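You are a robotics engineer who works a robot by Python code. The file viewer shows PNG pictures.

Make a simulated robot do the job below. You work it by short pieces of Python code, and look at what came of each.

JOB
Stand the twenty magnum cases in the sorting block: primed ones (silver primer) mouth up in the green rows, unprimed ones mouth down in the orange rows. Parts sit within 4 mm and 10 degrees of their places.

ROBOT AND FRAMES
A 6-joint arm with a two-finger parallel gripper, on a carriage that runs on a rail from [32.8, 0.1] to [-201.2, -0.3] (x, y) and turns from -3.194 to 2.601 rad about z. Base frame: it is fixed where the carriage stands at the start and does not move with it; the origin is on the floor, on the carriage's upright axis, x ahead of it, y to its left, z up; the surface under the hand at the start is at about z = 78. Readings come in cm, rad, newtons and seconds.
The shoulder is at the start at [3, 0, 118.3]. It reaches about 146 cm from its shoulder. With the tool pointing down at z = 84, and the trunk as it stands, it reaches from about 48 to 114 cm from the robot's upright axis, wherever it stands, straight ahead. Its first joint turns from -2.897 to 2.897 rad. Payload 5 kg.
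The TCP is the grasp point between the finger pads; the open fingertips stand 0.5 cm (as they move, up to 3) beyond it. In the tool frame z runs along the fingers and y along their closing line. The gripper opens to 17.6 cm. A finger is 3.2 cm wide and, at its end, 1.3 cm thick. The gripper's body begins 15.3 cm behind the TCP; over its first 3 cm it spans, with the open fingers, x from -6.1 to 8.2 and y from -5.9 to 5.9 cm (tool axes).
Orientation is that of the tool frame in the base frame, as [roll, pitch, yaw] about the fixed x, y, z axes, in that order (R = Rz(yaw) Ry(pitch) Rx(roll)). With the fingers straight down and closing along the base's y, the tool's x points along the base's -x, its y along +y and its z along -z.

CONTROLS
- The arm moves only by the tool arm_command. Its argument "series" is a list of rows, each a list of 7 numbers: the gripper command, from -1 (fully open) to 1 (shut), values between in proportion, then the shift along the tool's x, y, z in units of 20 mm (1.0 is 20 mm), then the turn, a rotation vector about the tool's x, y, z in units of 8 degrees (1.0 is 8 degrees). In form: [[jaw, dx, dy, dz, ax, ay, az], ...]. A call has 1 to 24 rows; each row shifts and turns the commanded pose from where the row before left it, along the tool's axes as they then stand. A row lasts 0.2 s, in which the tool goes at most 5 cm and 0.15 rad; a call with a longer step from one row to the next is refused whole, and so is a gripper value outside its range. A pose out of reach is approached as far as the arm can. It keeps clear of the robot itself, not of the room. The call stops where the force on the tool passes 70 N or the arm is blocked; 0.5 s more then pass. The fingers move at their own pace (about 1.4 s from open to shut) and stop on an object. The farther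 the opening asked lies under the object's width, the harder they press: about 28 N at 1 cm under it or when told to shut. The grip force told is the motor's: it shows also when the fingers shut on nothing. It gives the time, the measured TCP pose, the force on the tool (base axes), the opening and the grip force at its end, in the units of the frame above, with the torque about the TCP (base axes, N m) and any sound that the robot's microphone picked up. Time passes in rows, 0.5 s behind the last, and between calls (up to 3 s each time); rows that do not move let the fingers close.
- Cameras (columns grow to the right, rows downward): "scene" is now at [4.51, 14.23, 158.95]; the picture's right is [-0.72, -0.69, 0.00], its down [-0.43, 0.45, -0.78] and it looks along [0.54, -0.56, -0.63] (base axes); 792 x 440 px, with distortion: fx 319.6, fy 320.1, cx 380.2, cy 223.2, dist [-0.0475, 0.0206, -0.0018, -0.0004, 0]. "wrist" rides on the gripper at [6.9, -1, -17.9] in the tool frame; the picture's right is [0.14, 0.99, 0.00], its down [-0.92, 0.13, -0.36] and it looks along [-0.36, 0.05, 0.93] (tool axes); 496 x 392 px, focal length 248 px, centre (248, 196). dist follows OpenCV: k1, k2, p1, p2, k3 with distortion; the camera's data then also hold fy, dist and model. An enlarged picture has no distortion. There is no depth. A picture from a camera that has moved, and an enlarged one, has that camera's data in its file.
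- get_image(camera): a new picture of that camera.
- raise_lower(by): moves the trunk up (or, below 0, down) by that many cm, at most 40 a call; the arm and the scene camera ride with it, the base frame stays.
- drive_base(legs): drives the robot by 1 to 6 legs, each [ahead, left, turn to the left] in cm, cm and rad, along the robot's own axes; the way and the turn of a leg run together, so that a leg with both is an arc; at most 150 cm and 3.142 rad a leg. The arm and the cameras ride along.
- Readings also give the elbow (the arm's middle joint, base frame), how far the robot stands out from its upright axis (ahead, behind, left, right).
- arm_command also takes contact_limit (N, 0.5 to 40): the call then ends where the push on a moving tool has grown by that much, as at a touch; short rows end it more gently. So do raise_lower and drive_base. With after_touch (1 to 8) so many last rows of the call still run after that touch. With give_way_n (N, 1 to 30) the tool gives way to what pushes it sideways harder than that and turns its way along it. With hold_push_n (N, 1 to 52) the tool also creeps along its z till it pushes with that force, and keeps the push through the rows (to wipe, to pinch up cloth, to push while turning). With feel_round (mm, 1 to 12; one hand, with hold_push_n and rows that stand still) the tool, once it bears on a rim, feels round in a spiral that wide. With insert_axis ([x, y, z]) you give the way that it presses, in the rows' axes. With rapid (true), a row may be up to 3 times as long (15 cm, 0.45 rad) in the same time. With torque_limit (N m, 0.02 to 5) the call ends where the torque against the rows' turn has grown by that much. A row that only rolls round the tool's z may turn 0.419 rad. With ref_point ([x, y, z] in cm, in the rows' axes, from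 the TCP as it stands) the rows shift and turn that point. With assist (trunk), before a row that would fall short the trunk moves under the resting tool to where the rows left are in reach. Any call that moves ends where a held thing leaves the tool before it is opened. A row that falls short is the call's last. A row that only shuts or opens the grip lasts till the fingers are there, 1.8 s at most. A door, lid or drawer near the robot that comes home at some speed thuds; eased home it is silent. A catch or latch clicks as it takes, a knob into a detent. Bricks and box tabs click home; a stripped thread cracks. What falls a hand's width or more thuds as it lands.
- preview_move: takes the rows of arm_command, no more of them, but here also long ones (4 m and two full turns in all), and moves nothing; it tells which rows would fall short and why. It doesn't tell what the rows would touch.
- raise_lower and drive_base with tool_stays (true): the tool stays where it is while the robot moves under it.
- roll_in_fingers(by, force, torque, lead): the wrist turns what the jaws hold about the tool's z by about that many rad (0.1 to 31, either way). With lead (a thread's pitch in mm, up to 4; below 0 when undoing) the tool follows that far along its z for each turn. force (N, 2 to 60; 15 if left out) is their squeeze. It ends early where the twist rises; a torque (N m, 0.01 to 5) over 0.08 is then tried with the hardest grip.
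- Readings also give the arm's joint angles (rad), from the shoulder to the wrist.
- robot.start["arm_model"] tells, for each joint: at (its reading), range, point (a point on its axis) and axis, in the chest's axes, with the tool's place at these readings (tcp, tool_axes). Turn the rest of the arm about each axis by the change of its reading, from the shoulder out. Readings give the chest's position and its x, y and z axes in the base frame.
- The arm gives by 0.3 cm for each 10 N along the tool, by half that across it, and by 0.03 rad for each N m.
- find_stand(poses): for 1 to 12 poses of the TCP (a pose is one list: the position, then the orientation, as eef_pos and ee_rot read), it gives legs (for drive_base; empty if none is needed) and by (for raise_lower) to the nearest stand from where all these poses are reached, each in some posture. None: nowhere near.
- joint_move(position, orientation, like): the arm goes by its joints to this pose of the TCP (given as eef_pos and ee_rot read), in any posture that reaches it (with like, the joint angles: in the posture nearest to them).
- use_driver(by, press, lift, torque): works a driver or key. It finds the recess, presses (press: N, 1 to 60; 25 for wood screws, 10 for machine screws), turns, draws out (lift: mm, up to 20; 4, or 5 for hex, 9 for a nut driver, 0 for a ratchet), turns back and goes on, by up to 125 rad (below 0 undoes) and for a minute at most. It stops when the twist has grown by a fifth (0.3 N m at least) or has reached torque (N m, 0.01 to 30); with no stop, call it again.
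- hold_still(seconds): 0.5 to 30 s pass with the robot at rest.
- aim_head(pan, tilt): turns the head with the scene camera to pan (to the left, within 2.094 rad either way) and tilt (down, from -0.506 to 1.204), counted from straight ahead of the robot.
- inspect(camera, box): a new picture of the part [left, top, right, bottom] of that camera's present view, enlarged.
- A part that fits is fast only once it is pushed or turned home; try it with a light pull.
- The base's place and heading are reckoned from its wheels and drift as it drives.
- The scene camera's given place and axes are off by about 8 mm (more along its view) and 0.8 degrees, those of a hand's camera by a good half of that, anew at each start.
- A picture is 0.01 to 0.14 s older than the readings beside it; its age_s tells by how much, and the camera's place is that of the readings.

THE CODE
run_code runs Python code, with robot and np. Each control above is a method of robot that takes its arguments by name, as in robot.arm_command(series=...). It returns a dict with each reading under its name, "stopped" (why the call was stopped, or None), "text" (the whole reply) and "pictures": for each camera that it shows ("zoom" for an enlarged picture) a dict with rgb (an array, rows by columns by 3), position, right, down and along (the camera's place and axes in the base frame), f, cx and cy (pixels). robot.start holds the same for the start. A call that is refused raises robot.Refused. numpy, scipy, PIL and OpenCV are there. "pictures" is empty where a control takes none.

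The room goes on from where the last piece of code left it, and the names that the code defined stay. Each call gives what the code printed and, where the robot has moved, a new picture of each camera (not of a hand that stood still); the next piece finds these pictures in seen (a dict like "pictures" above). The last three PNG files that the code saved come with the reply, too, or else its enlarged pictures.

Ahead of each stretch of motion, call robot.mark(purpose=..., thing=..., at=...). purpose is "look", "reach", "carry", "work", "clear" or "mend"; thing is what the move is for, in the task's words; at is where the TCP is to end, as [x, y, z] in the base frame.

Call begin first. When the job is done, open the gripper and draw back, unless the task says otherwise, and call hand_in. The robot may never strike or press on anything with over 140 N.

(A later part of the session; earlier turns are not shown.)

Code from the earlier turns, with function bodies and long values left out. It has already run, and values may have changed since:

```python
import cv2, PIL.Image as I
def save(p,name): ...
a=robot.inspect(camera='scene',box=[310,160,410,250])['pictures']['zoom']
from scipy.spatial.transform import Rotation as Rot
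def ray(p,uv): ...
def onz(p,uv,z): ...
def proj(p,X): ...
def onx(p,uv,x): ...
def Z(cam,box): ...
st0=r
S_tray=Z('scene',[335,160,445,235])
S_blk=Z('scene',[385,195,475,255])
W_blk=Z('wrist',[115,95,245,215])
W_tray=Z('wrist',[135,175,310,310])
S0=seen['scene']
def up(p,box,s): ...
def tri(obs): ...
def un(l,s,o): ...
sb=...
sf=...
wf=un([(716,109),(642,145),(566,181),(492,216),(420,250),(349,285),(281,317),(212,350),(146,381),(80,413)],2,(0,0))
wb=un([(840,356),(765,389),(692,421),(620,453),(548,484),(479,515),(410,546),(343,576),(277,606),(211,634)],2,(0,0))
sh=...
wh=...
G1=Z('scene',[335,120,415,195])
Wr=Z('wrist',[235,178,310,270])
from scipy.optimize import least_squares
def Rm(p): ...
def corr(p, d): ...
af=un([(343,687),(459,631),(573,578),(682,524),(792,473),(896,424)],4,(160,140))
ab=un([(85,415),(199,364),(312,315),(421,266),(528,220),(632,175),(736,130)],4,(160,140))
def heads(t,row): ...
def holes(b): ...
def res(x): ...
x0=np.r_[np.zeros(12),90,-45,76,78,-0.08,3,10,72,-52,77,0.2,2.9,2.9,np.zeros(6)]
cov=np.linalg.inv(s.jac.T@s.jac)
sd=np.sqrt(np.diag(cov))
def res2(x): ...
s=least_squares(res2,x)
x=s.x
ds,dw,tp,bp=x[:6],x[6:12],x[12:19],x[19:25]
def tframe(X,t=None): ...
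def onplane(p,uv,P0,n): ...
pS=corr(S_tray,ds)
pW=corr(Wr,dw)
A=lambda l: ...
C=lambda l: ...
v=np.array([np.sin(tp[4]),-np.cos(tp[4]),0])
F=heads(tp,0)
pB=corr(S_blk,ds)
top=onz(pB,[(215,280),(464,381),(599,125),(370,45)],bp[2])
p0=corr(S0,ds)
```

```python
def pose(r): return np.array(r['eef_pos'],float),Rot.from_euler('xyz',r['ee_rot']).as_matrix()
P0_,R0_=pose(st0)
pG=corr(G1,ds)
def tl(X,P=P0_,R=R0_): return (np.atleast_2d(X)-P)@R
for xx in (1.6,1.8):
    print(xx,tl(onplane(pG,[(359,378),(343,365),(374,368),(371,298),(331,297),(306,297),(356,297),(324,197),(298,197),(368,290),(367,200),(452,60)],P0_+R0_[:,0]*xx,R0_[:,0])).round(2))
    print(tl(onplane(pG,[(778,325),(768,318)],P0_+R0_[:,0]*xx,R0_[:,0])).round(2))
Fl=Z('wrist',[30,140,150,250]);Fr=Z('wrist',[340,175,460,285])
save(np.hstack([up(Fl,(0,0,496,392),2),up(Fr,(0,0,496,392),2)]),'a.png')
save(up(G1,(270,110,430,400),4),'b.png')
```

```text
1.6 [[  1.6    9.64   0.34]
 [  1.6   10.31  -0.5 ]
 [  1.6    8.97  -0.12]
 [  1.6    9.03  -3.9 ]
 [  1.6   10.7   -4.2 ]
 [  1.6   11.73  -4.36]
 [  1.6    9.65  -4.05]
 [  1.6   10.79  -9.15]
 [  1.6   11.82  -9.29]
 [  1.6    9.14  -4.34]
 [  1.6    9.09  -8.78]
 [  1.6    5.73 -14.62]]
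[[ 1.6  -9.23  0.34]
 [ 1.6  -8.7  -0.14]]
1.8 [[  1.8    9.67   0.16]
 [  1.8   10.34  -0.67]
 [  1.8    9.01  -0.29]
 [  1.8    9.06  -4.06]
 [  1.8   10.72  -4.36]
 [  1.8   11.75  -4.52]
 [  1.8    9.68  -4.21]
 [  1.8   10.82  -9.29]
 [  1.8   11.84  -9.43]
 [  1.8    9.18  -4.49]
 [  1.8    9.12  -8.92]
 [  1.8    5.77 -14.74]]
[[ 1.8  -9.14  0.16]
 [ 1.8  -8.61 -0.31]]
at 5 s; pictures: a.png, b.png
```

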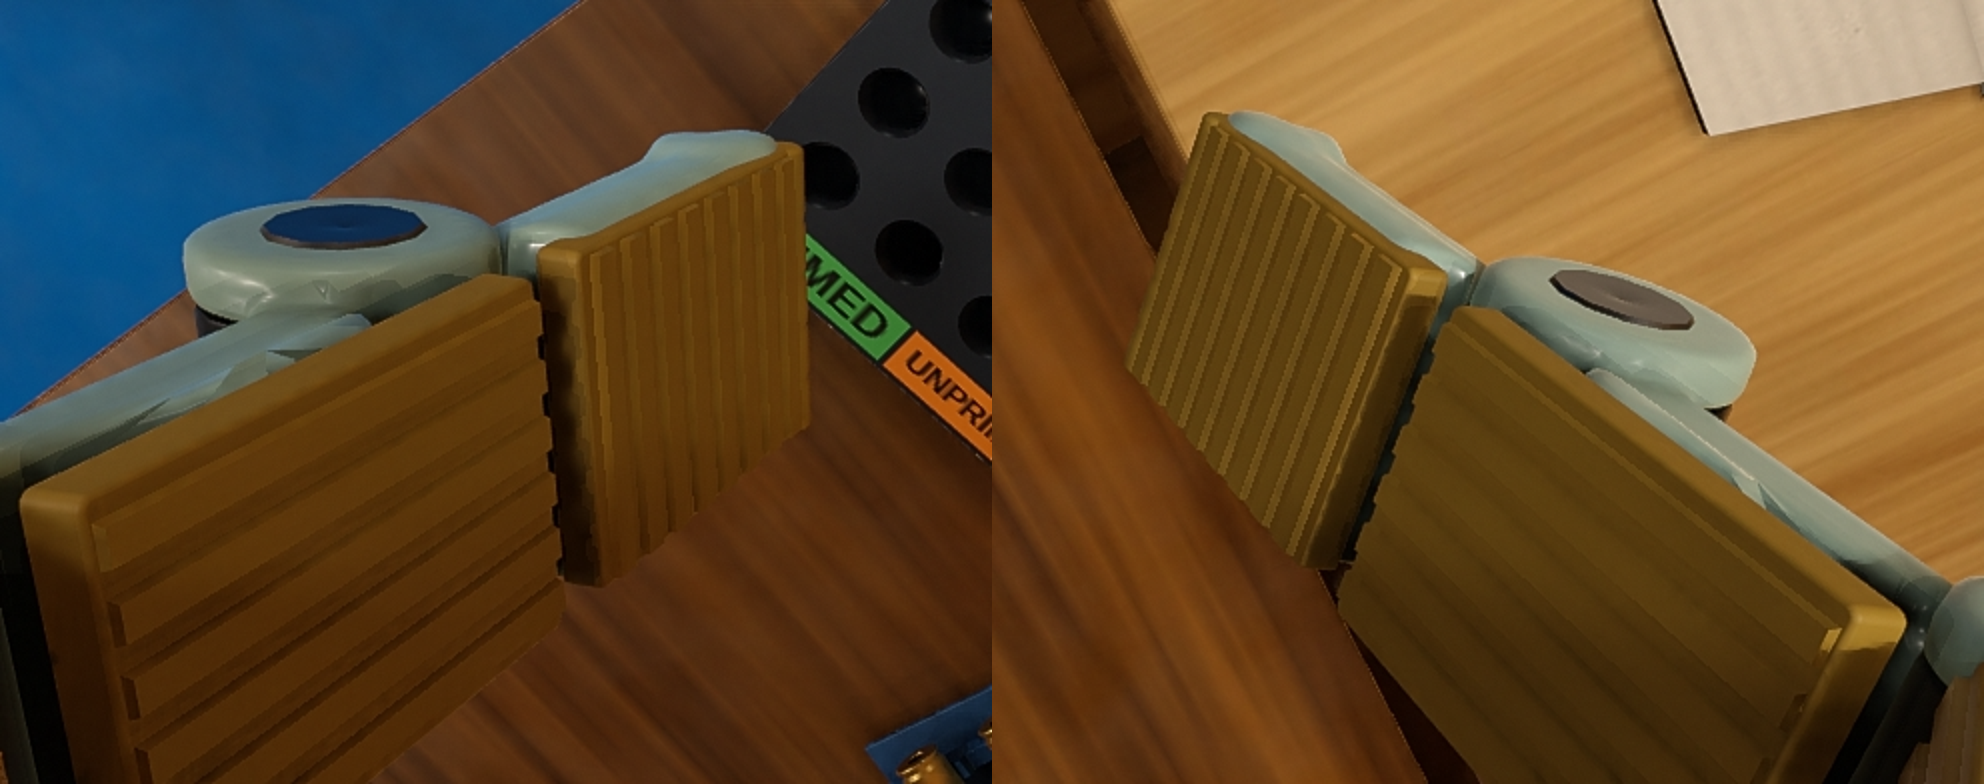

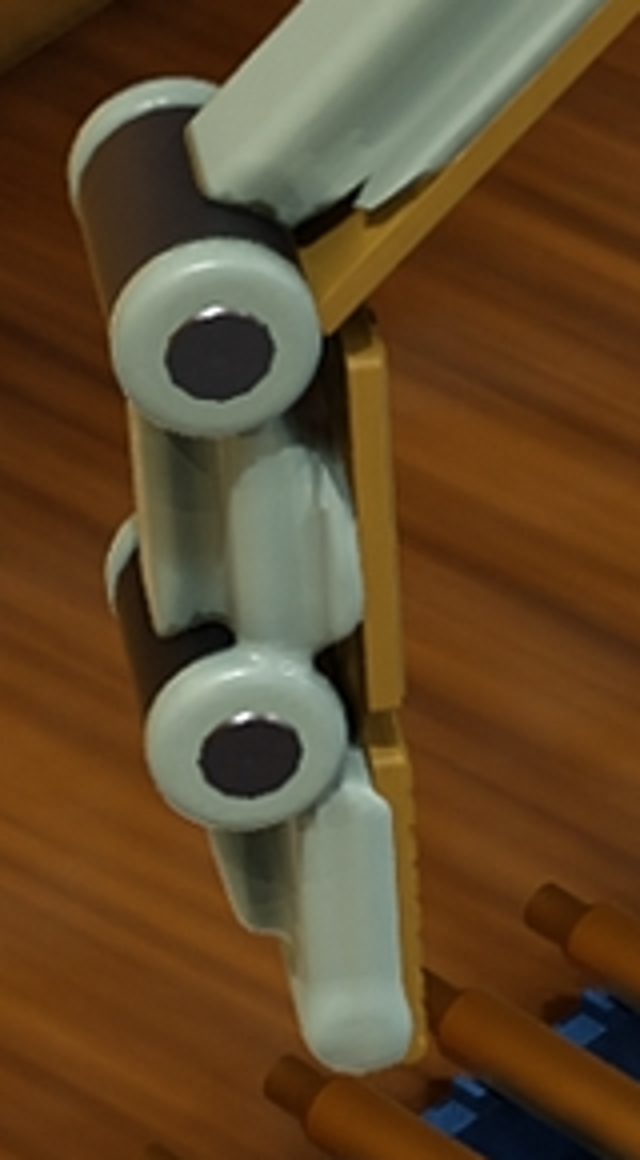

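```python
AM=robot.start['arm_model']
CH_P=np.array([29.95,0.05,118.3]); CH_R=Rot.from_euler('z',-0.698).as_matrix()
def fk(q,chp=None):
    chp=CH_P if chp is None else chp
    R=np.eye(3);t=np.zeros(3);pts=[]
    for i in range(7):
        pt=np.array(AM['point'][i]);ax=np.array(AM['axis'][i])
        pts.append(chp+CH_R@(R@pt+t))
        Ri=Rot.from_rotvec(ax*(q[i]-AM['at'][i])).as_matrix()
        t=R@(pt-Ri@pt)+t;R=R@Ri
    return chp+CH_R@(R@np.array(AM['tcp'])+t),CH_R@R@np.array(AM['tool_axes']).T,np.array(pts)
def ik(P,R,q0,chp=None):
    def f(z):
        q=np.insert(z,2,0);p,r,_=fk(q,chp);return np.r_[p-P,30*Rot.from_matrix(r@R.T).as_rotvec()]
    s=least_squares(f,np.delete(np.array(q0,float),2));return np.insert(s.x,2,0),np.linalg.norm(s.fun)
print(fk(st0['joint angles'])[0],st0['eef_pos'])
def TR(yaw,pit):
    # pit>0: fingers point forward along yaw; camera on the near side
    return Rot.from_euler('z',yaw).as_matrix()@Rot.from_euler('y',-np.radians(pit)).as_matrix()@np.diag([-1.,1,-1])
q0=st0['joint angles'];H=holes(bp);F=heads(tp,0);B=heads(tp,1);ty=tp[4]
def chk(nm,X,yaw,pit,chp=None):
    R=TR(yaw,pit);P=X-R[:,2]*2.5
    q,e=ik(P,R,q0,chp);pts=fk(q,chp)[2];print(nm,q.round(2),round(e,2),'wrist',pts[5].round(0),'elb',pts[3].round(0))
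u=np.array([np.cos(ty),np.sin(ty),0])
for dz in (0,10):
  c=CH_P+[0,0,dz];print('dz',dz)
  for nm,X in(('F0',F[0]),('F9',F[9]),('B0',B[0]),('B9',B[9])):
    chk('P '+nm,X+u*4.3,ty,-20,c);chk('U '+nm,X+u*3,ty,45,c)
  for yw in(-34,-15,45):
    chk('Pplace00 %d'%yw,H[0,0]+[0,0,1.7],np.radians(yw),70,c);chk('Pplace14 %d'%yw,H[1,4]+[0,0,1.7],np.radians(yw),70,c)
    chk('Uplace20 %d'%yw,H[2,0]+[0,0,1.4],np.radians(yw),-45,c);chk('Uplace34 %d'%yw,H[3,4]+[0,0,1.4],np.radians(yw),-45,c)
```

```text
[ 83.068 -43.128 105.432] [82.94, -43.02, 105.44]
dz 0
P F0 [-0.17  1.06  0.    1.46 -0.18  0.95 -0.32] 0.0 wrist [110. -48. 111.] elb [ 83. -32. 146.]
U F0 [ 0.13  1.    0.    2.23 -0.69 -0.85 -0.08] 0.0 wrist [ 71. -44. 103.] elb [ 71. -44. 150.]
P F9 [ 0.07  1.26  0.    0.92 -0.23  1.25 -0.58] 0.0 wrist [107. -74. 111.] elb [ 78. -46. 134.]
U F9 [ 0.39  1.07  0.    1.75 -1.35 -0.66  0.45] 0.0 wrist [ 69. -71. 103.] elb [ 60. -54. 146.]
P B0 [-0.21  1.15  0.    1.16 -0.15  1.16 -0.32] 0.0 wrist [120. -48. 113.] elb [ 86. -31. 141.]
U B0 [ 0.03  0.98  0.    2.07 -0.7  -0.71  0.08] 0.0 wrist [ 81. -45. 104.] elb [ 74. -39. 151.]
P B9 [ 0.01  1.55  0.    0.16 -0.2   1.71 -0.63] 0.1 wrist [117. -75. 113.] elb [ 82. -44. 115.]
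U B9 [ 0.29  1.08  0.    1.61 -1.42 -0.6   0.66] 0.0 wrist [ 79. -72. 104.] elb [ 65. -51. 145.]
Pplace00 -34 [ 0.46  1.34  0.    2.6  -0.56 -1.91 -0.41] 0.0 wrist [ 46. -33.  93.] elb [ 58. -61. 129.]
Pplace14 -34 [ 0.45  1.22  0.    2.39 -0.52 -1.62 -0.24] 0.0 wrist [ 51. -43.  93.] elb [ 58. -59. 137.]
Uplace20 -34 [ 0.05  1.15  0.    1.36 -0.11  1.41 -0.09] 0.0 wrist [100. -65. 105.] elb [ 77. -43. 141.]
Uplace34 -34 [ 0.09  1.3   0.    0.94 -0.14  1.67 -0.15] 0.0 wrist [105. -75. 105.] elb [ 77. -47. 131.]
Pplace00 -15 [ 0.65  1.24  0.    2.45 -0.99 -1.51 -0.49] 0.0 wrist [ 41. -43.  93.] elb [ 46. -63. 135.]
Pplace14 -15 [ 0.61  1.18  0.    2.24 -0.98 -1.37 -0.24] 0.0 wrist [ 46. -53.  93.] elb [ 48. -61. 139.]
Uplace20 -15 [-0.04  1.13  0.    1.43 -0.28  1.34 -0.22] 0.0 wrist [104. -57. 105.] elb [ 80. -39. 142.]
Uplace34 -15 [ 0.01  1.26  0.    1.06 -0.31  1.56 -0.32] 0.0 wrist [109. -68. 105.] elb [ 80. -43. 134.]
Pplace00 45 [ 0.64  1.2   0.    1.75 -2.17 -1.33  0.17] 0.0 wrist [ 50. -75.  93.] elb [ 47. -62. 138.]
Pplace14 45 [ 0.61  1.27  0.    1.45  0.96  1.46 -2.77] 0.0 wrist [ 55. -86.  93.] elb [ 49. -63. 133.]
Uplace20 45 [-0.26  0.99  0.    1.92 -1.04  0.88 -0.28] 0.0 wrist [ 97. -33. 105.] elb [ 84. -26. 150.]
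Uplace34 45 [-0.16  1.05  0.    1.69 -1.    0.95 -0.49] 0.0 wrist [102. -43. 105.] elb [ 83. -32. 147.]
dz 10
P F0 [-0.17  1.18  0.    1.42 -0.2   0.87 -0.3 ] 0.0 wrist [110. -48. 111.] elb [ 85. -33. 149.]
U F0 [ 0.13  1.17  0.    2.16 -0.64 -0.92 -0.15] 0.0 wrist [ 71. -44. 103.] elb [ 74. -47. 150.]
P F9 [ 0.07  1.38  0.    0.85 -0.23  1.19 -0.56] 0.0 wrist [107. -74. 111.] elb [ 79. -47. 136.]
U F9 [ 0.39  1.21  0.    1.68 -1.25 -0.68  0.34] 0.0 wrist [ 69. -71. 103.] elb [ 61. -57. 147.]
P B0 [-0.21  1.26  0.    1.12 -0.15  1.09 -0.31] 0.0 wrist [120. -48. 113.] elb [ 88. -32. 144.]
U B0 [ 0.03  1.14  0.    2.01 -0.64 -0.79 -0.  ] 0.0 wrist [ 81. -45. 104.] elb [ 78. -42. 151.]
P B9 [ 0.01  1.64  0.    0.16 -0.2   1.61 -0.61] 0.73 wrist [117. -75. 113.] elb [ 81. -44. 119.]
U B9 [ 0.29  1.22  0.    1.55 -1.31 -0.61  0.53] 0.0 wrist [ 79. -72. 104.] elb [ 67. -54. 146.]
Pplace00 -34 [ 0.46  1.51  0.    2.46 -0.56 -1.93 -0.43] 0.0 wrist [ 46. -33.  93.] elb [ 59. -61. 128.]
Pplace14 -34 [ 0.45  1.39  0.    2.27 -0.52 -1.67 -0.27] 0.0 wrist [ 51. -43.  93.] elb [ 59. -61. 136.]
Uplace20 -34 [ 0.05  1.28  0.    1.29 -0.11  1.35 -0.08] 0.0 wrist [100. -65. 105.] elb [ 79. -45. 143.]
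Uplace34 -34 [ 0.09  1.43  0.    0.85 -0.14  1.63 -0.15] 0.0 wrist [105. -75. 105.] elb [ 78. -48. 133.]
Pplace00 -15 [ 0.65  1.41  0.    2.33 -0.99 -1.53 -0.53] 0.0 wrist [ 41. -43.  93.] elb [ 46. -65. 134.]
Pplace14 -15 [ 0.61  1.34  0.    2.13 -0.97 -1.4  -0.29] 0.0 wrist [ 46. -53.  93.] elb [ 49. -64. 139.]
Uplace20 -15 [-0.04  1.26  0.    1.37 -0.29  1.28 -0.2 ] 0.0 wrist [104. -57. 105.] elb [ 82. -41. 144.]
Uplace34 -15 [ 0.01  1.38  0.    0.98 -0.31  1.51 -0.31] 0.0 wrist [109. -68. 105.] elb [ 81. -44. 136.]
Pplace00 45 [ 0.64  1.34  0.    1.65 -2.16 -1.3   0.13] 0.0 wrist [ 50. -75.  93.] elb [ 47. -64. 138.]
Pplace14 45 [ 0.61  1.41  0.    1.34 -2.18 -1.43  0.34] 0.0 wrist [ 55. -86.  93.] elb [ 49. -64. 134.]
Uplace20 45 [-0.26  1.14  0.    1.86 -1.11  0.84 -0.18] 0.0 wrist [ 97. -33. 105.] elb [ 87. -28. 151.]
Uplace34 45 [-0.16  1.19  0.    1.63 -1.05  0.91 -0.4 ] 0.0 wrist [102. -43. 105.] elb [ 86. -33. 149.]
at 5 s; pictures: none, as the robot has not moved
```

```python
def gam(im,g=0.5): return (255*(im/255.)**g).astype(np.uint8)
Hh=Z('wrist',[160,105,225,165]); Hs=Z('scene',[400,215,455,252])
save(gam(up(Hh,(0,0,496,392),2)),'a.png'); save(gam(up(Hs,(100,0,700,441),2)),'b.png')
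print(Hh['f'],Hs['f'],(H[1,1]-Hh['position'])@Hh['along'],(H[1,1]-Hs['position'])@Hs['along'],H[1,1]-Hh['position'])
```

```text
1619.6 3803.7 44.40559557431823 104.8169060597485 [ -0.224 -14.441 -44.73 ]
at 5 s; pictures: a.png, b.png
```

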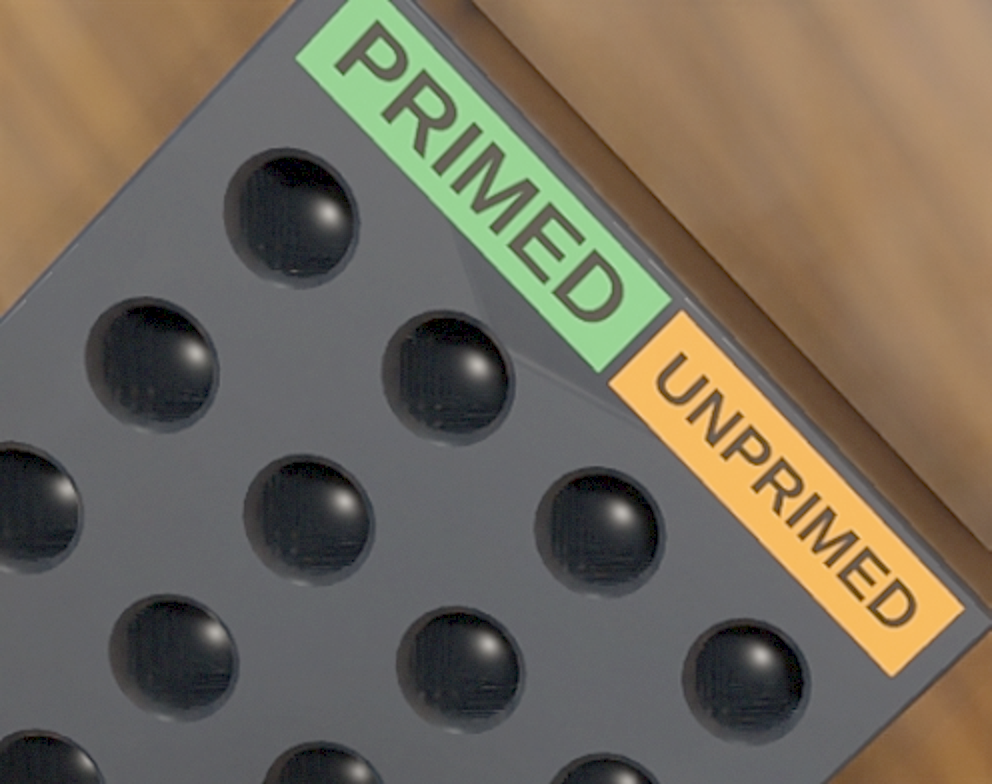

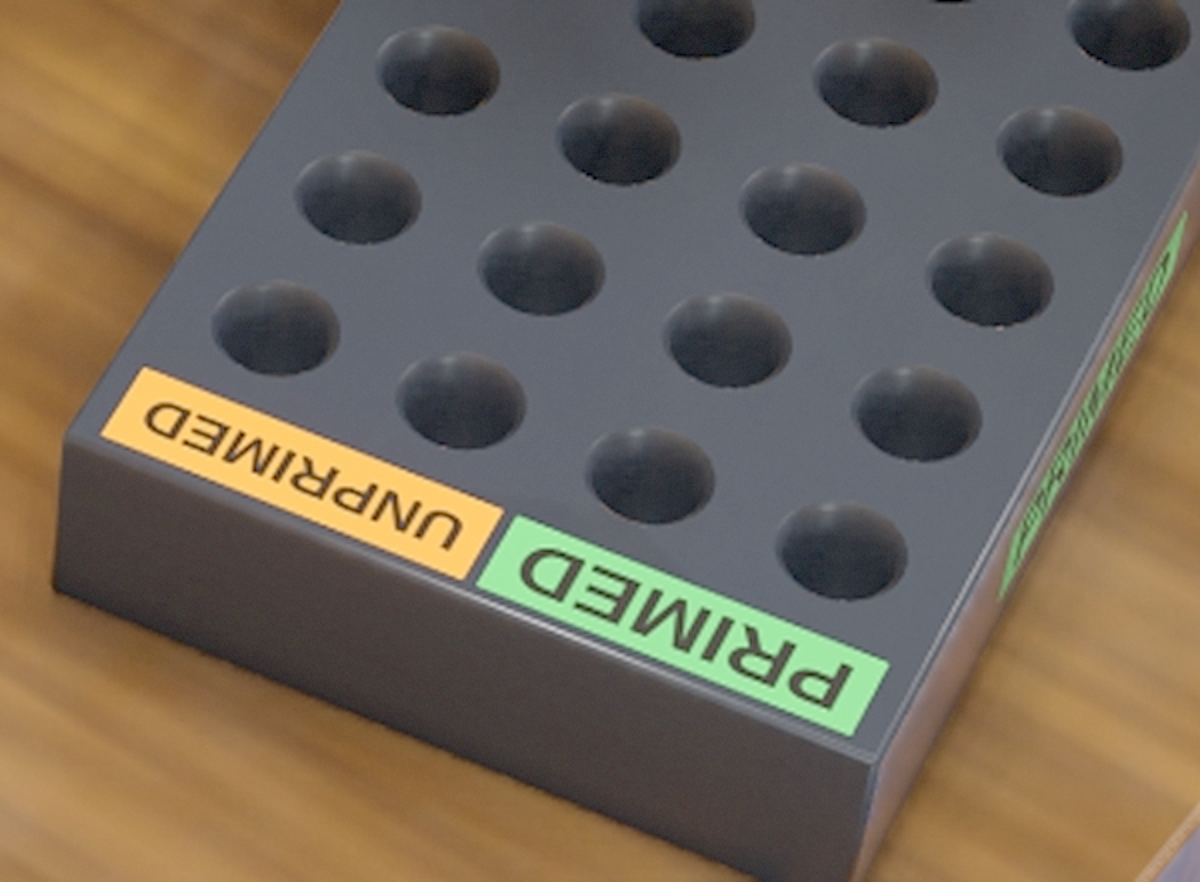

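```python
ZT=3.0
def jaw(g): return 1-g/8.81
def rows_from(poses,jaws):
    out=[]
    for k in range(1,len(poses)):
        (p0,r0),(p1,r1)=poses[k-1],poses[k]
        out.append([float(jaws[k-1])]+list(r0.T@(p1-p0)/2.0)+list(Rot.from_matrix(r0.T@r1).as_rotvec()/np.radians(8)))
    return [[float(v) for v in r] for r in out]
def ease(n): t=np.arange(n+1)/n; return 0.5-0.5*np.cos(np.pi*t)
def line(p0,r0,p1,r1,n,e=True):
    rv=Rot.from_matrix(r0.T@r1).as_rotvec()
    return [(p0+(p1-p0)*t,r0@Rot.from_rotvec(rv*t).as_matrix()) for t in (ease(n) if e else np.arange(n+1)/n)]
def pick_pose(kind,row,i,a,s,d,t=None,zt=None):
    t=tp if t is None else t; zt=ZT if zt is None else zt
    u=np.array([np.cos(t[4]),np.sin(t[4]),0])
    R=TR(t[4],-a if kind=='P' else a)
    X=heads(t,row)[i]+u*s-[0,0,d]
    return X-R@np.array([-1.6 if kind=='P' else 1.6,0,zt]),R
Pg,Rg=pick_pose('P',0,0,20,5.8,0.75)
cur=(np.array([83.0,-43.08,105.43]),R0_)
tgt=(Pg+[0,0,9],Rg)
ps=line(*cur,*tgt,10); rows=rows_from(ps,[jaw(1.8)]*10)
print(tgt[0],Rot.from_matrix(Rg).as_euler('xyz'))
print(robot.preview_move(series=rows)['text'])
robot.mark(purpose='reach',thing='primed magnum case',at=list(map(float,Pg)))
r=robot.arm_command(series=rows);print(r['text']);cur=tgt
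```

```text
[ 98.577 -46.599  88.906] [-3.142 -0.349  3.057]
every row is in reach
time_s: 8.0
eef_pos: [98.59, -46.57, 88.71]
ee_rot: [-3.14, -0.351, 3.053]
ft_force: [-0.2, 1.4, -0.3]
torque: [0.01, -0.01, -0.01]
finger_gap: 1.81
grasp_force: 0.0
joint angles: [-0.166, 0.955, 0.0, 1.463, -0.173, 1.049, -0.333]
elbow: [80.55, -30.12, 152.0]
joints allow a turn about the tool's z of: [3.316, -2.618]
trunk travel left (down, up): [-15.0, 20.0]
robot x, y, heading: [29.52, 0.18, -0.7]
stands out: [98.6, 203.2, 34.6, 173.9]
chest position: [29.92, 0.08, 118.44]
chest axes: [[0.7666, -0.6422, 0.0001], [0.6422, 0.7666, 0.0], [-0.0001, 0.0, 1.0]]
head pan, tilt: [-0.199, 0.85]
at 8 s; pictures: scene, wrist
```

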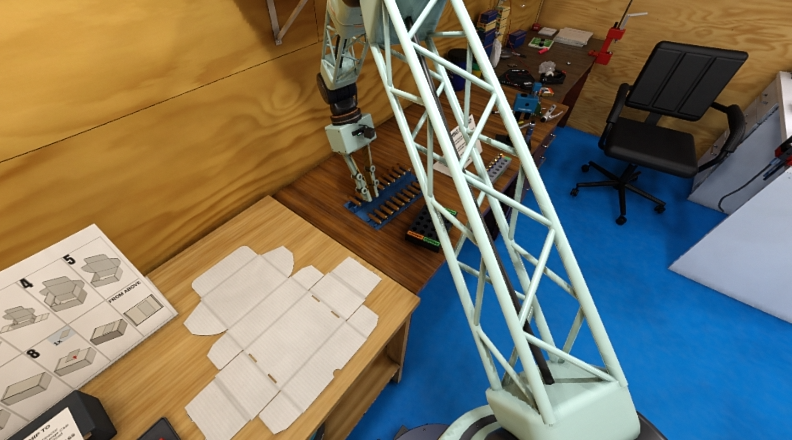

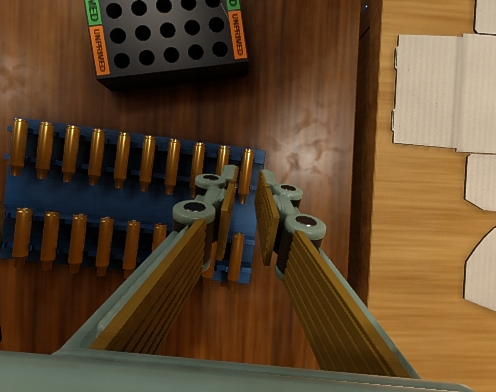

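```python
st1=r; W1=seen['wrist']
W1f=Z('wrist',[200,135,300,215]); S1=Z('scene',[325,160,435,235])
W1t=Z('wrist',[0,100,270,300]); W1b=Z('wrist',[80,0,260,100])
save(gam(up(W1f,(0,0,496,392),2),.7),'a.png'); save(gam(up(S1,(150,0,500,400),3),.7),'b.png'); save(gam(up(W1t,(0,0,496,392),3),.7),'c.png')
print(W1f['f'],W1['position'],r['eef_pos'])
```

```text
1214.7 [ 98.23 -47.5  108.09] [98.59, -46.57, 88.71]
at 8 s; pictures: a.png, b.png, c.png
```

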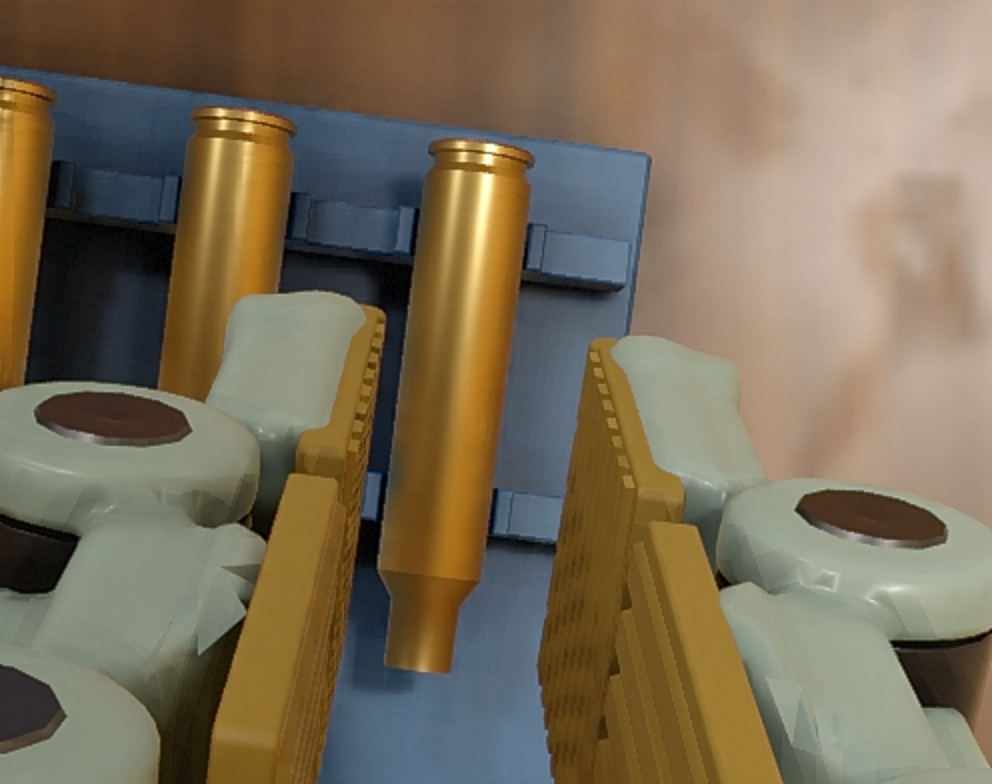

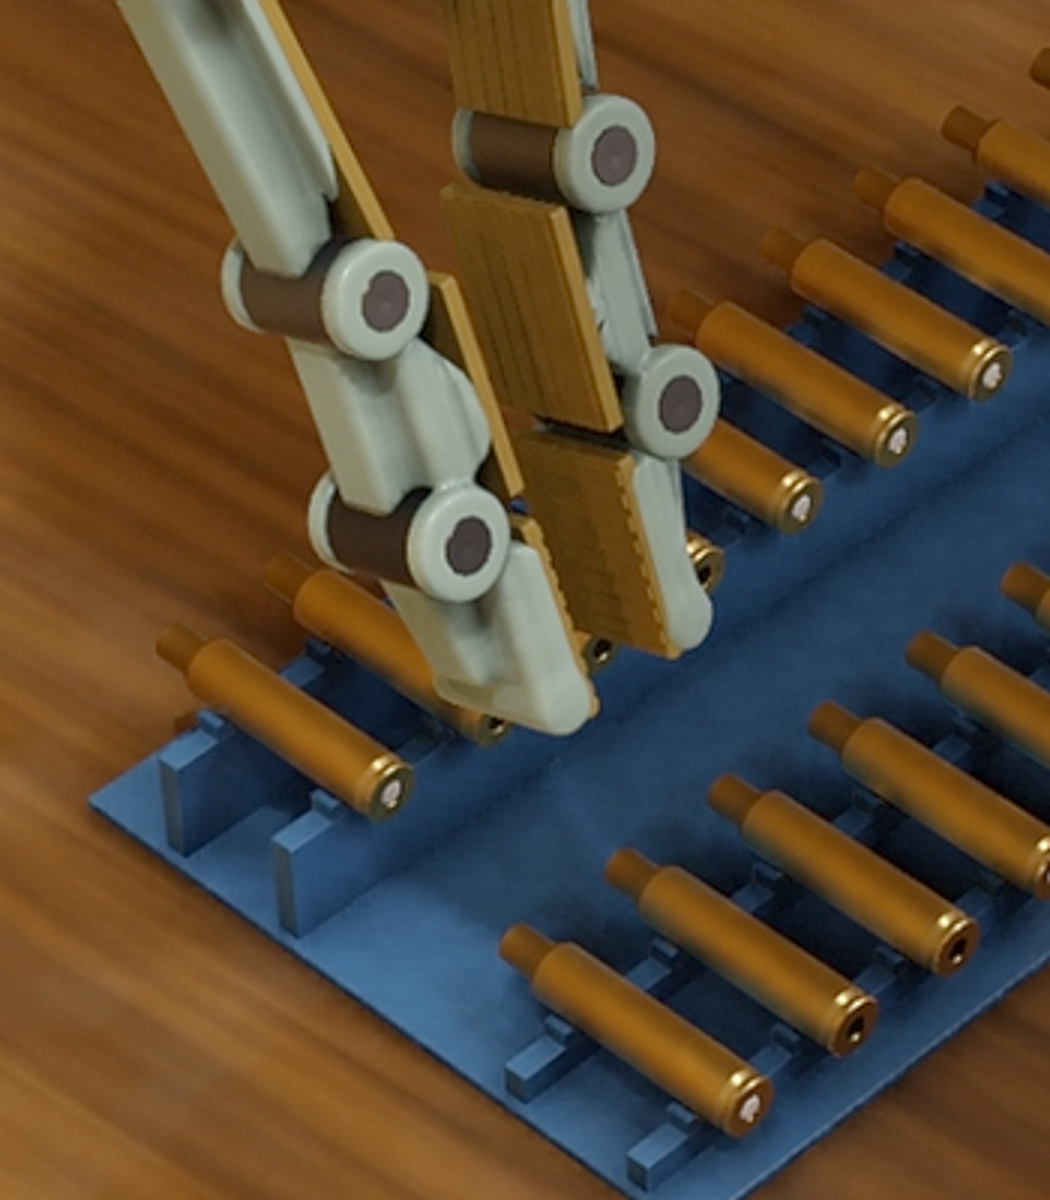

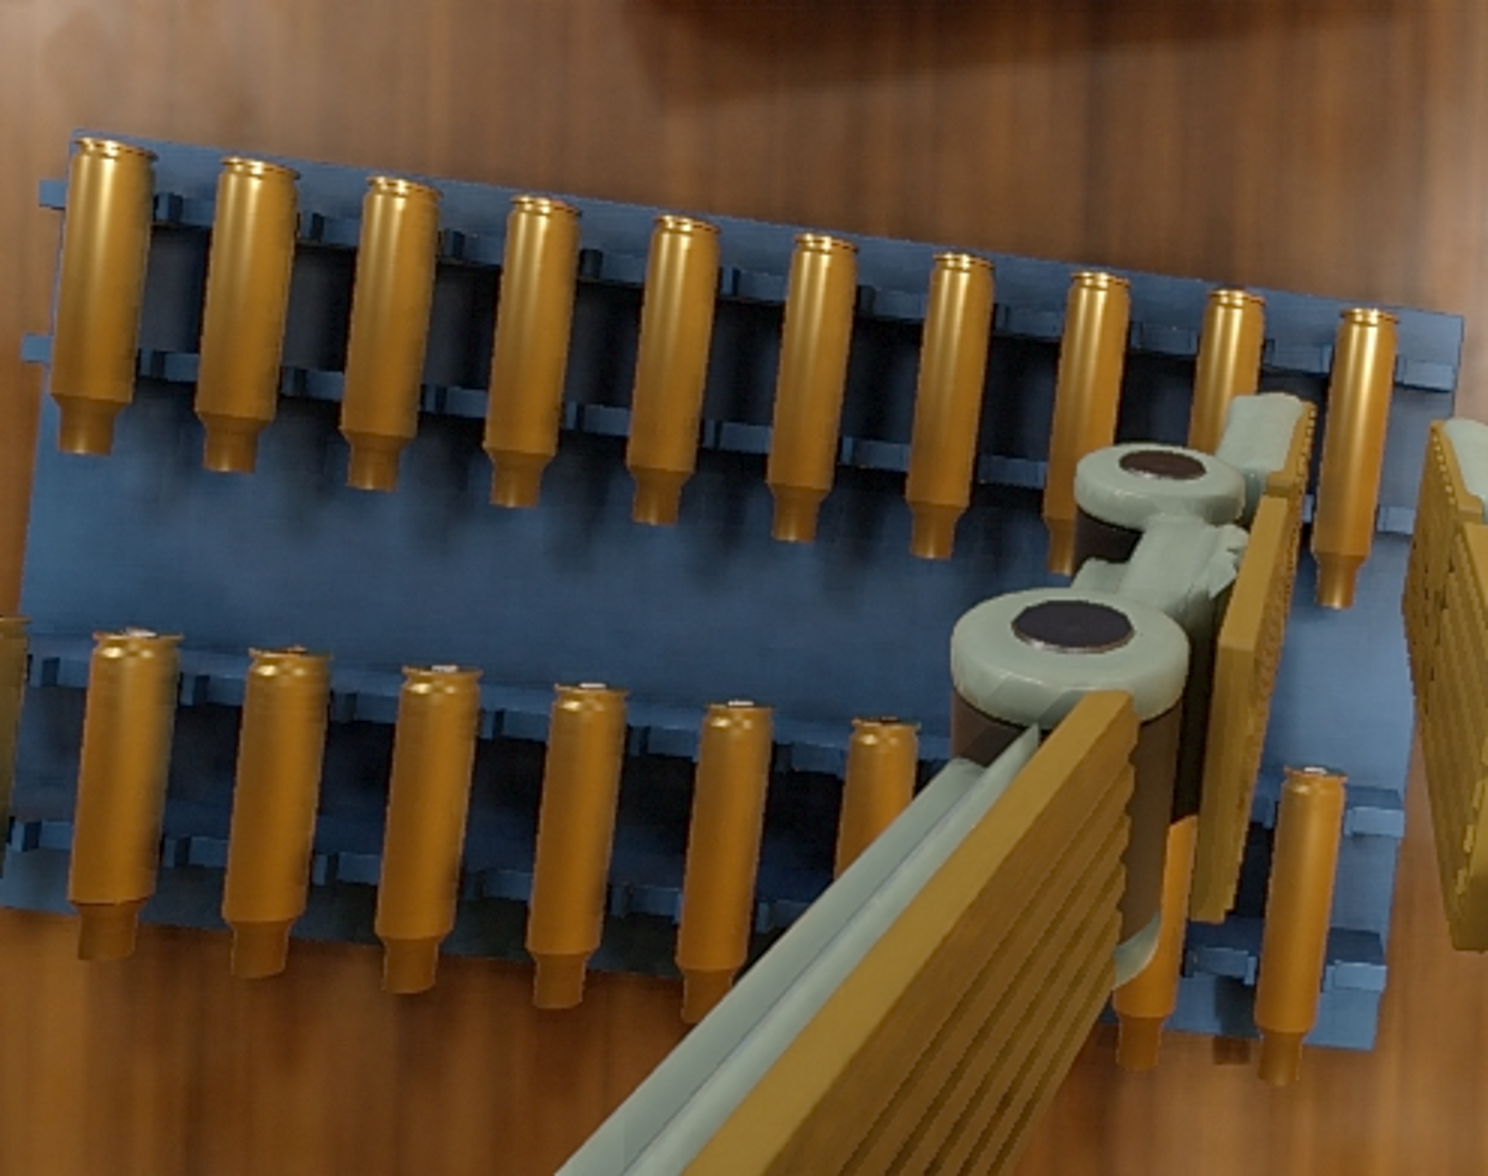

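```python
from scipy.ndimage import map_coordinates,gaussian_filter,gaussian_filter1d
def nrm(v): return v/np.linalg.norm(v,axis=-1,keepdims=True)
def sil(cam,P,ax,s,rad,side):
    # silhouette points of a body of revolution
    Cn=P+s[:,None]*ax; w=cam-Cn; w=w-(w@ax)[:,None]*ax if ax.ndim==1 else w-np.sum(w*ax,1)[:,None]*ax
    D=np.linalg.norm(w,axis=1);e=w/D[:,None];n=np.cross(ax,e);c=rad/D
    return Cn+rad[:,None]*(c[:,None]*e+(side*np.sqrt(1-c*c))[:,None]*n)
def find_edge(ch,uv,n,w,tw=2,step=.5):
    # steepest fall along +n ; returns offset, strength
    t=np.arange(-w,w+1e-6,step);tg=np.c_[-n[:,1],n[:,0]];pr=0
    ks=np.arange(-tw,tw+1)
    for k in ks:
        q=uv[:,None,:]+t[None,:,None]*n[:,None,:]+k*tg[:,None,:]
        pr=pr+map_coordinates(ch,[q[...,1],q[...,0]],order=1,mode='nearest')
    pr=pr/len(ks);g=-gaussian_filter1d(pr,0.8/step,axis=1,order=1,mode='nearest')/step
    j=np.clip(g.argmax(1),1,len(t)-2);i=np.arange(len(uv))
    a_,b_,c_=g[i,j-1],g[i,j],g[i,j+1];den=a_-2*b_+c_
    off=t[j]+np.clip(np.where(abs(den)>1e-9,0.5*(a_-c_)/(den+1e-12),0),-1,1)*step
    ok=(j>1)&(j<len(t)-2)&(uv[:,0]>3)&(uv[:,1]>3)&(uv[:,0]<ch.shape[1]-4)&(uv[:,1]<ch.shape[0]-4)
    return off,np.where(ok,b_,0)
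def sample(im,uv): return np.stack([map_coordinates(im[...,c].astype(float),[uv[:,1],uv[:,0]],order=1,mode='nearest') for c in range(3)],1)
def draw(p,pts,name=None,s=2,g=.7,box=None,cols=None):
    im=gam(up(p,box or (0,0,p['rgb'].shape[1],p['rgb'].shape[0]),s),g).copy();o=np.array(box[:2]) if box else np.zeros(2)
    cols=cols or [(0,255,0),(255,0,255),(0,255,255),(255,0,0)]
    for k,P in enumerate(pts):
        for q in P:
            if np.all(np.isfinite(q)) and abs(q).max()<1e4: cv2.circle(im,tuple(int(round(v*16)) for v in (q-o+.5)*s-.5),24,cols[k%len(cols)],-1,cv2.LINE_AA,4)
    if name: save(im,name)
    return im
def bframe(X,b=None):
    b=bp if b is None else b
    u=np.array([np.cos(b[3]),np.sin(b[3]),0]);v=np.array([np.sin(b[3]),-np.cos(b[3]),0]);X=np.atleast_2d(X)-b[:3]
    return np.c_[X@u,X@v,X[:,2]]
print(bframe(onz(corr(Hs,ds),un([(146,367),(101,436),(465,580),(502,509),(515,516),(476,587),(853,736),(889,662)],2,(100,0)),bp[2])))
print(bframe(onz(corr(S_blk,ds),[(377,47),(364,66),(467,104),(478,85),(482,86),(471,106),(578,144),(588,125)],bp[2])))
p=corr(W1f,dw)
print(tframe(onz(p,C([(482,146),(429,146),(535,160),(378,568),(481,580),(385,665),(452,672),(424,200),(528,212)]),tp[2])))
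for zz in (76.4,76.6): print(tframe(onz(p,C([(629,240),(545,229),(624,285),(540,277),(510,490),(505,535),(528,225)]),zz)))
P1_,R1_=pose(st1)
for nm,s_,w_ in (('cap+y dist',(468,547),(871,517)),('cap-y dist',(681,403),(113,415)),('tip-y',(678,655),(378,310)),('tip+y',(594,716),(597,340))):
    X,e=tri([(corr(S1,ds),un([s_],3,(150,0))[0]),(p,C([w_])[0])]);print(nm,tl(X,P1_,R1_),e)
```

```text
[[ 9.684 -1.489  0.   ]
 [ 9.694 -2.927  0.   ]
 [ 4.281 -2.895  0.   ]
 [ 4.337 -1.5    0.   ]
 [ 4.132 -1.53   0.   ]
 [ 4.101 -2.937  0.   ]
 [-1.313 -2.902  0.   ]
 [-1.272 -1.489  0.   ]]
[[ 9.622 14.29   0.   ]
 [ 9.658 12.751  0.   ]
 [ 4.305 12.699  0.   ]
 [ 4.312 14.168  0.   ]
 [ 4.118 14.196  0.   ]
 [ 4.087 12.663  0.   ]
 [-1.262 12.704  0.   ]
 [-1.256 14.127  0.   ]]
[[-0.08   0.067 77.29 ]
 [ 0.008  0.729 77.29 ]
 [ 0.007 -0.618 77.29 ]
 [ 5.356  0.717 77.29 ]
 [ 5.347 -0.592 77.29 ]
 [ 6.56   0.48  77.29 ]
 [ 6.546 -0.371 77.29 ]
 [ 0.689  0.708 77.29 ]
 [ 0.668 -0.611 77.29 ]]
[[ 0.726 -2.011 76.4  ]
 [ 0.727 -0.906 76.4  ]
 [ 1.314 -2.018 76.4  ]
 [ 1.352 -0.919 76.4  ]
 [ 4.144 -0.872 76.4  ]
 [ 4.733 -0.879 76.4  ]
 [ 0.704 -0.681 76.4  ]]
[[ 0.754 -1.991 76.6  ]
 [ 0.755 -0.894 76.6  ]
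 [ 1.339 -1.999 76.6  ]
 [ 1.376 -0.906 76.6  ]
 [ 4.151 -0.859 76.6  ]
 [ 4.736 -0.867 76.6  ]
 [ 0.732 -0.67  76.6  ]]
cap+y dist [[ 1.483  2.567 -1.59 ]] [array([0.4, 0. ]), array([0.9, 1.3])]
cap-y dist [[ 1.518 -2.855 -1.637]] [array([ 0.6, -0.1]), array([1.6, 1.8])]
tip-y [[ 1.418 -1.164  2.831]] [array([-0.7,  0.1]), array([-1.5, -1.7])]
tip+y [[1.303 0.87  3.001]] [array([ 0.9, -0. ]), array([1.8, 2.2])]
at 8 s; pictures: none, as the robot has not moved
```

```python
class Par:
    def __init__(s): s.v={};s.pr={}
    def add(s,k,val,sd,mu=None): s.v[k]=np.array(val,float).copy();s.pr[k]=(np.array(val if mu is None else mu,float).copy(),np.ones(len(val))*sd)
    def solve(s,keys,fn,show=False):
        sl={};o=0
        for k in keys: sl[k]=slice(o,o+len(s.v[k]));o+=len(s.v[k])
        def f(x):
            for k in keys: s.v[k]=x[sl[k]].copy()
            r=fn(); r=np.sign(r)*np.sqrt(2*4*(np.sqrt(1+r*r/4)-1)) if len(r) else r
            return np.concatenate([r]+[(s.v[k]-s.pr[k][0])/s.pr[k][1] for k in keys])
        z=least_squares(f,np.concatenate([s.v[k] for k in keys]),x_scale='jac',max_nfev=25);f(z.x)
        sd=np.sqrt(np.diag(np.linalg.pinv(z.jac.T@z.jac)));s.sd={k:sd[sl[k]] for k in keys}
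        if show:
            for k in keys: print(k,s.v[k].round(4),'+-',s.sd[k].round(3))
        return z
M=Par()
M.add('ds',ds,np.array([.5,.5,.8,.02,.01,.01]),np.zeros(6));M.add('dw',dw,np.array([.35,.35,.35,.006,.006,.006]),np.zeros(6))
M.add('tray',[*tp[:5],3.0,10.],np.array([3,3,3,3,.1,.003,.2]));M.add('blk',[*bp[:4],2.8,2.8],np.array([3,3,3,.1,.003,.003]))
M.add('case',[.665,.645,.425,6.6,5.35],.1);M.add('lab',[.1,5.48,7.1,8.52,.86],.2)
M.add('cs',np.zeros(20),.03);M.add('cv',np.zeros(20),.015)
def camof(v):
    q=corr(v['p'],M.v['ds' if v['cam']=='s' else 'dw'])
    return corr(q,M.v[v['g']])
def casegeo(k):
    t=M.v['tray'];u=np.array([np.cos(t[4]),np.sin(t[4]),0]);v=np.array([np.sin(t[4]),-np.cos(t[4]),0])
    return heads(t,k//10)[k%10]+u*M.v['cs'][k]+v*M.v['cv'][k],u
SS=np.r_[np.linspace(.8,5.0,8),6.1,6.4]
def case_pts(cam,P,ax):
    r0,r1,rn,L,sh_=M.v['case'];rad=np.where(SS<5.6,r0+(r1-r0)*(SS-.8)/4.2,rn)
    a_=sil(cam,P,ax,SS,rad,1);b_=sil(cam,P,ax,SS,rad,-1)
    ends=[];ins=[]
    for s_,rr,sg in((0,r0-.02,-1),(L,rn,1)):
        Cn=P+s_*ax;w=cam-Cn;al=w@ax;e=nrm(w-al*ax);n=np.cross(ax,e)
        f_=-1 if al*sg>0 else 1
        for an in(-.45,0,.45):
            ends.append(Cn+rr*(f_*e*np.cos(an)+n*np.sin(an)));ins.append(n*np.cos(an)-f_*e*np.sin(an))
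    X=np.r_[a_,b_,ends];T=np.r_[np.tile(ax,(2*len(SS),1)),ins]
    In=np.r_[P+SS[:,None]*ax,P+SS[:,None]*ax,np.tile(P+ax*2,(3,1)),np.tile(P+ax*4,(3,1))]
    return X,T,In
def bworld(L):
    b=M.v['blk'];u=np.array([np.cos(b[3]),np.sin(b[3]),0]);v=np.array([np.sin(b[3]),-np.cos(b[3]),0])
    return b[:3]+L[:,:1]*u+L[:,1:2]*v
def lab_pts():
    a0,a1,b0,b1,_=M.v['lab'];X=[];T=[];In=[]
    for sa in(-1,1):
        for sb in(-1,1):
            for t in np.linspace(.06,.94,8):
                for bb in(b0,b1): X.append((sa*(a0+(a1-a0)*t),sb*bb));T.append((1,0));In.append((X[-1][0],sb*(b0+b1)/2))
            for t in(.25,.5,.75):
                for aa in(a0,a1): X.append((sa*aa,sb*(b0+(b1-b0)*t)));T.append((0,1));In.append((sa*(a0+a1)/2,X[-1][1]))
    c=np.array([4.2,5.6]);X=np.array(X)+c;W=bworld(X)
    return W,bworld(X+np.array(T))-W,bworld(np.array(In)+c)
def hole_pts():
    an=np.arange(12)*np.pi/6;d=np.c_[np.cos(an),np.sin(an)];b=M.v['blk']
    c=np.array([(i*b[4],j*b[5]) for i in range(4) for j in range(5)])
    X=(c[:,None]+M.v['lab'][4]*d).reshape(-1,2);T=np.tile(np.c_[-d[:,1],d[:,0]],(20,1));W=bworld(X)
    return W,bworld(X+T)-W,bworld(np.repeat(c,12,0))
def feat(f,cam):
    if f[0]=='c': return case_pts(cam,*casegeo(f[1]))
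    if f[0]=='l': return lab_pts()
    if f[0]=='h': return hole_pts()
    if f[0]=='x': return f[1](cam)
def finger_mask(v,q):
    m=np.zeros(q['rgb'].shape[:2],np.uint8)
    if v['cam']!='w': return m
    q=corr(v['p'],M.v['dw']);P,R=v['tool'];g=v['gap']/2
    if g>4: return m
    for sg in(-1,1):
        for (z0,z1,y0,y1,y2,y3,hw) in((3.1,-.6,-.1,1.5,-.1,1.6,1.7),(-.5,-7.7,-.1,3.0,-.1,3.0,1.9),(-6.5,-12.,0,3.,1.,4.5,1.9)):
            X=np.array([(xx,sg*(g+yy),zz) for xx in(-hw,hw) for zz,ys in((z0,(y0,y1)),(z1,(y2,y3))) for yy in ys])
            cv2.fillConvexPoly(m,cv2.convexHull(proj(q,P+X@R.T).astype(np.int32)),1)
    return m
def measure(v,w):
    q=camof(v);im=q['rgb'].astype(float);v['m']=[];mk=finger_mask(v,q)
    lum=np.sqrt(im.mean(2))*16;sq=np.sqrt(im)*16
    for f in v['f']:
        X,T,In=feat(f,q['position']);uv=proj(q,X);t=nrm(proj(q,X+.01*T)-uv);n=np.c_[-t[:,1],t[:,0]]
        n*=np.sign(np.sum(n*(uv-proj(q,In)),1))[:,None]
        ch={'c':sq[...,0]-sq[...,2]*.9,'x':sq[...,0]-sq[...,2]*.9,'l':lum,'h':-lum}[f[0]]
        off,st=find_edge(ch,uv,n,w,tw=1 if f[0]=='h' else 2);e=uv+off[:,None]*n
        ci,co=sample(im,e-2.5*n),sample(im,e+3*n)
        if f[0] in'cx': ok=(st>9)&(ci[:,0]>1.6*ci[:,2])&(co[:,0]<1.25*co[:,2]+4)
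        elif f[0]=='l': ok=(st>12)&(ci.max(1)>70)&(ci[:,2]<.75*ci.max(1))&(np.ptp(co,axis=1)<22)
        else: ok=(st>4)&(np.ptp(ci,axis=1)<14)&(np.ptp(co,axis=1)<16)
        ii=np.clip(e.round().astype(int),0,[im.shape[1]-1,im.shape[0]-1]);ok&=mk[ii[:,1],ii[:,0]]==0
        if ok.sum(): v['m'].append((f,np.where(ok)[0],e[ok],n[ok]))
def vres(v):
    q=camof(v);o=[np.sum((proj(q,feat(f,q['position'])[0][i])-e)*n,1) for f,i,e,n in v['m']]
    return np.concatenate(o) if o else np.zeros(0)
def vdraw(v,name=None,**k):
    q=camof(v);return draw(q,[np.concatenate([proj(q,feat(f,q['position'])[0]) for f in v['f']]),np.concatenate([m[2] for m in v['m']]) if v['m'] else []],name,**k)
def V(p,cam,g,f,st=None):
    if g not in M.v: M.add(g,np.zeros(6),np.array([.08,.08,.08,.001,.001,.001]))
    return dict(p=p,cam=cam,g=g,f=f,tool=pose(st) if st else None,gap=st['finger_gap'] if st else 0)
AC=[('c',k) for k in range(20)];LB=[('l',),('h',)]
views=[V(S_tray,'s','s0',AC),V(S_blk,'s','s0',LB),V(Hs,'s','s0',LB),V(W_tray,'w','w0',AC,st0),V(Wr,'w','w0',[('c',k) for k in(0,1,2,3,10,11,12,13)],st0),V(W_blk,'w','w0',LB,st0),V(Hh,'w','w0',LB,st0),
 V(W1t,'w','w1',AC,st1),V(W1f,'w','w1',[('c',0),('c',1)],st1),V(W1b,'w','w1',LB,st1)]
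import time;t0=time.time()
for it in range(2):
    for v in views: measure(v,6 if it==0 else 4)
    M.solve(['ds','dw','tray','blk','case','lab','s0','w0','w1'],lambda:np.concatenate([vres(v) for v in views])/.7,show=it==1)
print(time.time()-t0,[(len(vres(v)),round(float(np.std(vres(v))),2)) for v in views])
vdraw(views[7],'a.png',s=3);vdraw(views[9],'b.png');vdraw(views[8],'c.png')
```

```text
ds [-0.171  0.155 -0.946  0.023 -0.003 -0.003] +- [0.259 0.201 0.28  0.001 0.002 0.003]
dw [-0.271 -0.081  0.006 -0.003  0.004  0.005] +- [0.203 0.174 0.269 0.001 0.001 0.003]
tray [ 93.281 -46.442  77.51   79.321  -0.087   2.995  10.004] +- [0.172 0.199 0.278 0.278 0.003 0.002 0.01 ]
blk [ 73.816 -51.746  78.944   0.179   2.791   2.796] +- [0.179 0.201 0.277 0.003 0.001 0.001]
case [0.699 0.661 0.4   6.537 5.35 ] +- [0.002 0.003 0.004 0.008 0.1  ]
lab [0.092 5.499 7.132 8.547 0.866] +- [0.005 0.005 0.004 0.004 0.001]
s0 [-0.004  0.004 -0.009  0.    -0.    -0.   ] +- [0.079 0.079 0.08  0.001 0.001 0.001]
w0 [ 0.015 -0.006 -0.014 -0.001  0.     0.001] +- [0.072 0.074 0.065 0.001 0.001 0.001]
w1 [-0.029  0.002  0.014  0.001 -0.    -0.001] +- [0.072 0.075 0.064 0.001 0.001 0.001]
63.55039715766907 [(401, 0.57), (302, 0.77), (218, 0.79), (406, 0.49), (164, 0.49), (289, 0.79), (156, 1.24), (293, 0.7), (25, 0.73), (196, 0.34)]
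at 8 s; pictures: a.png, b.png, c.png
```

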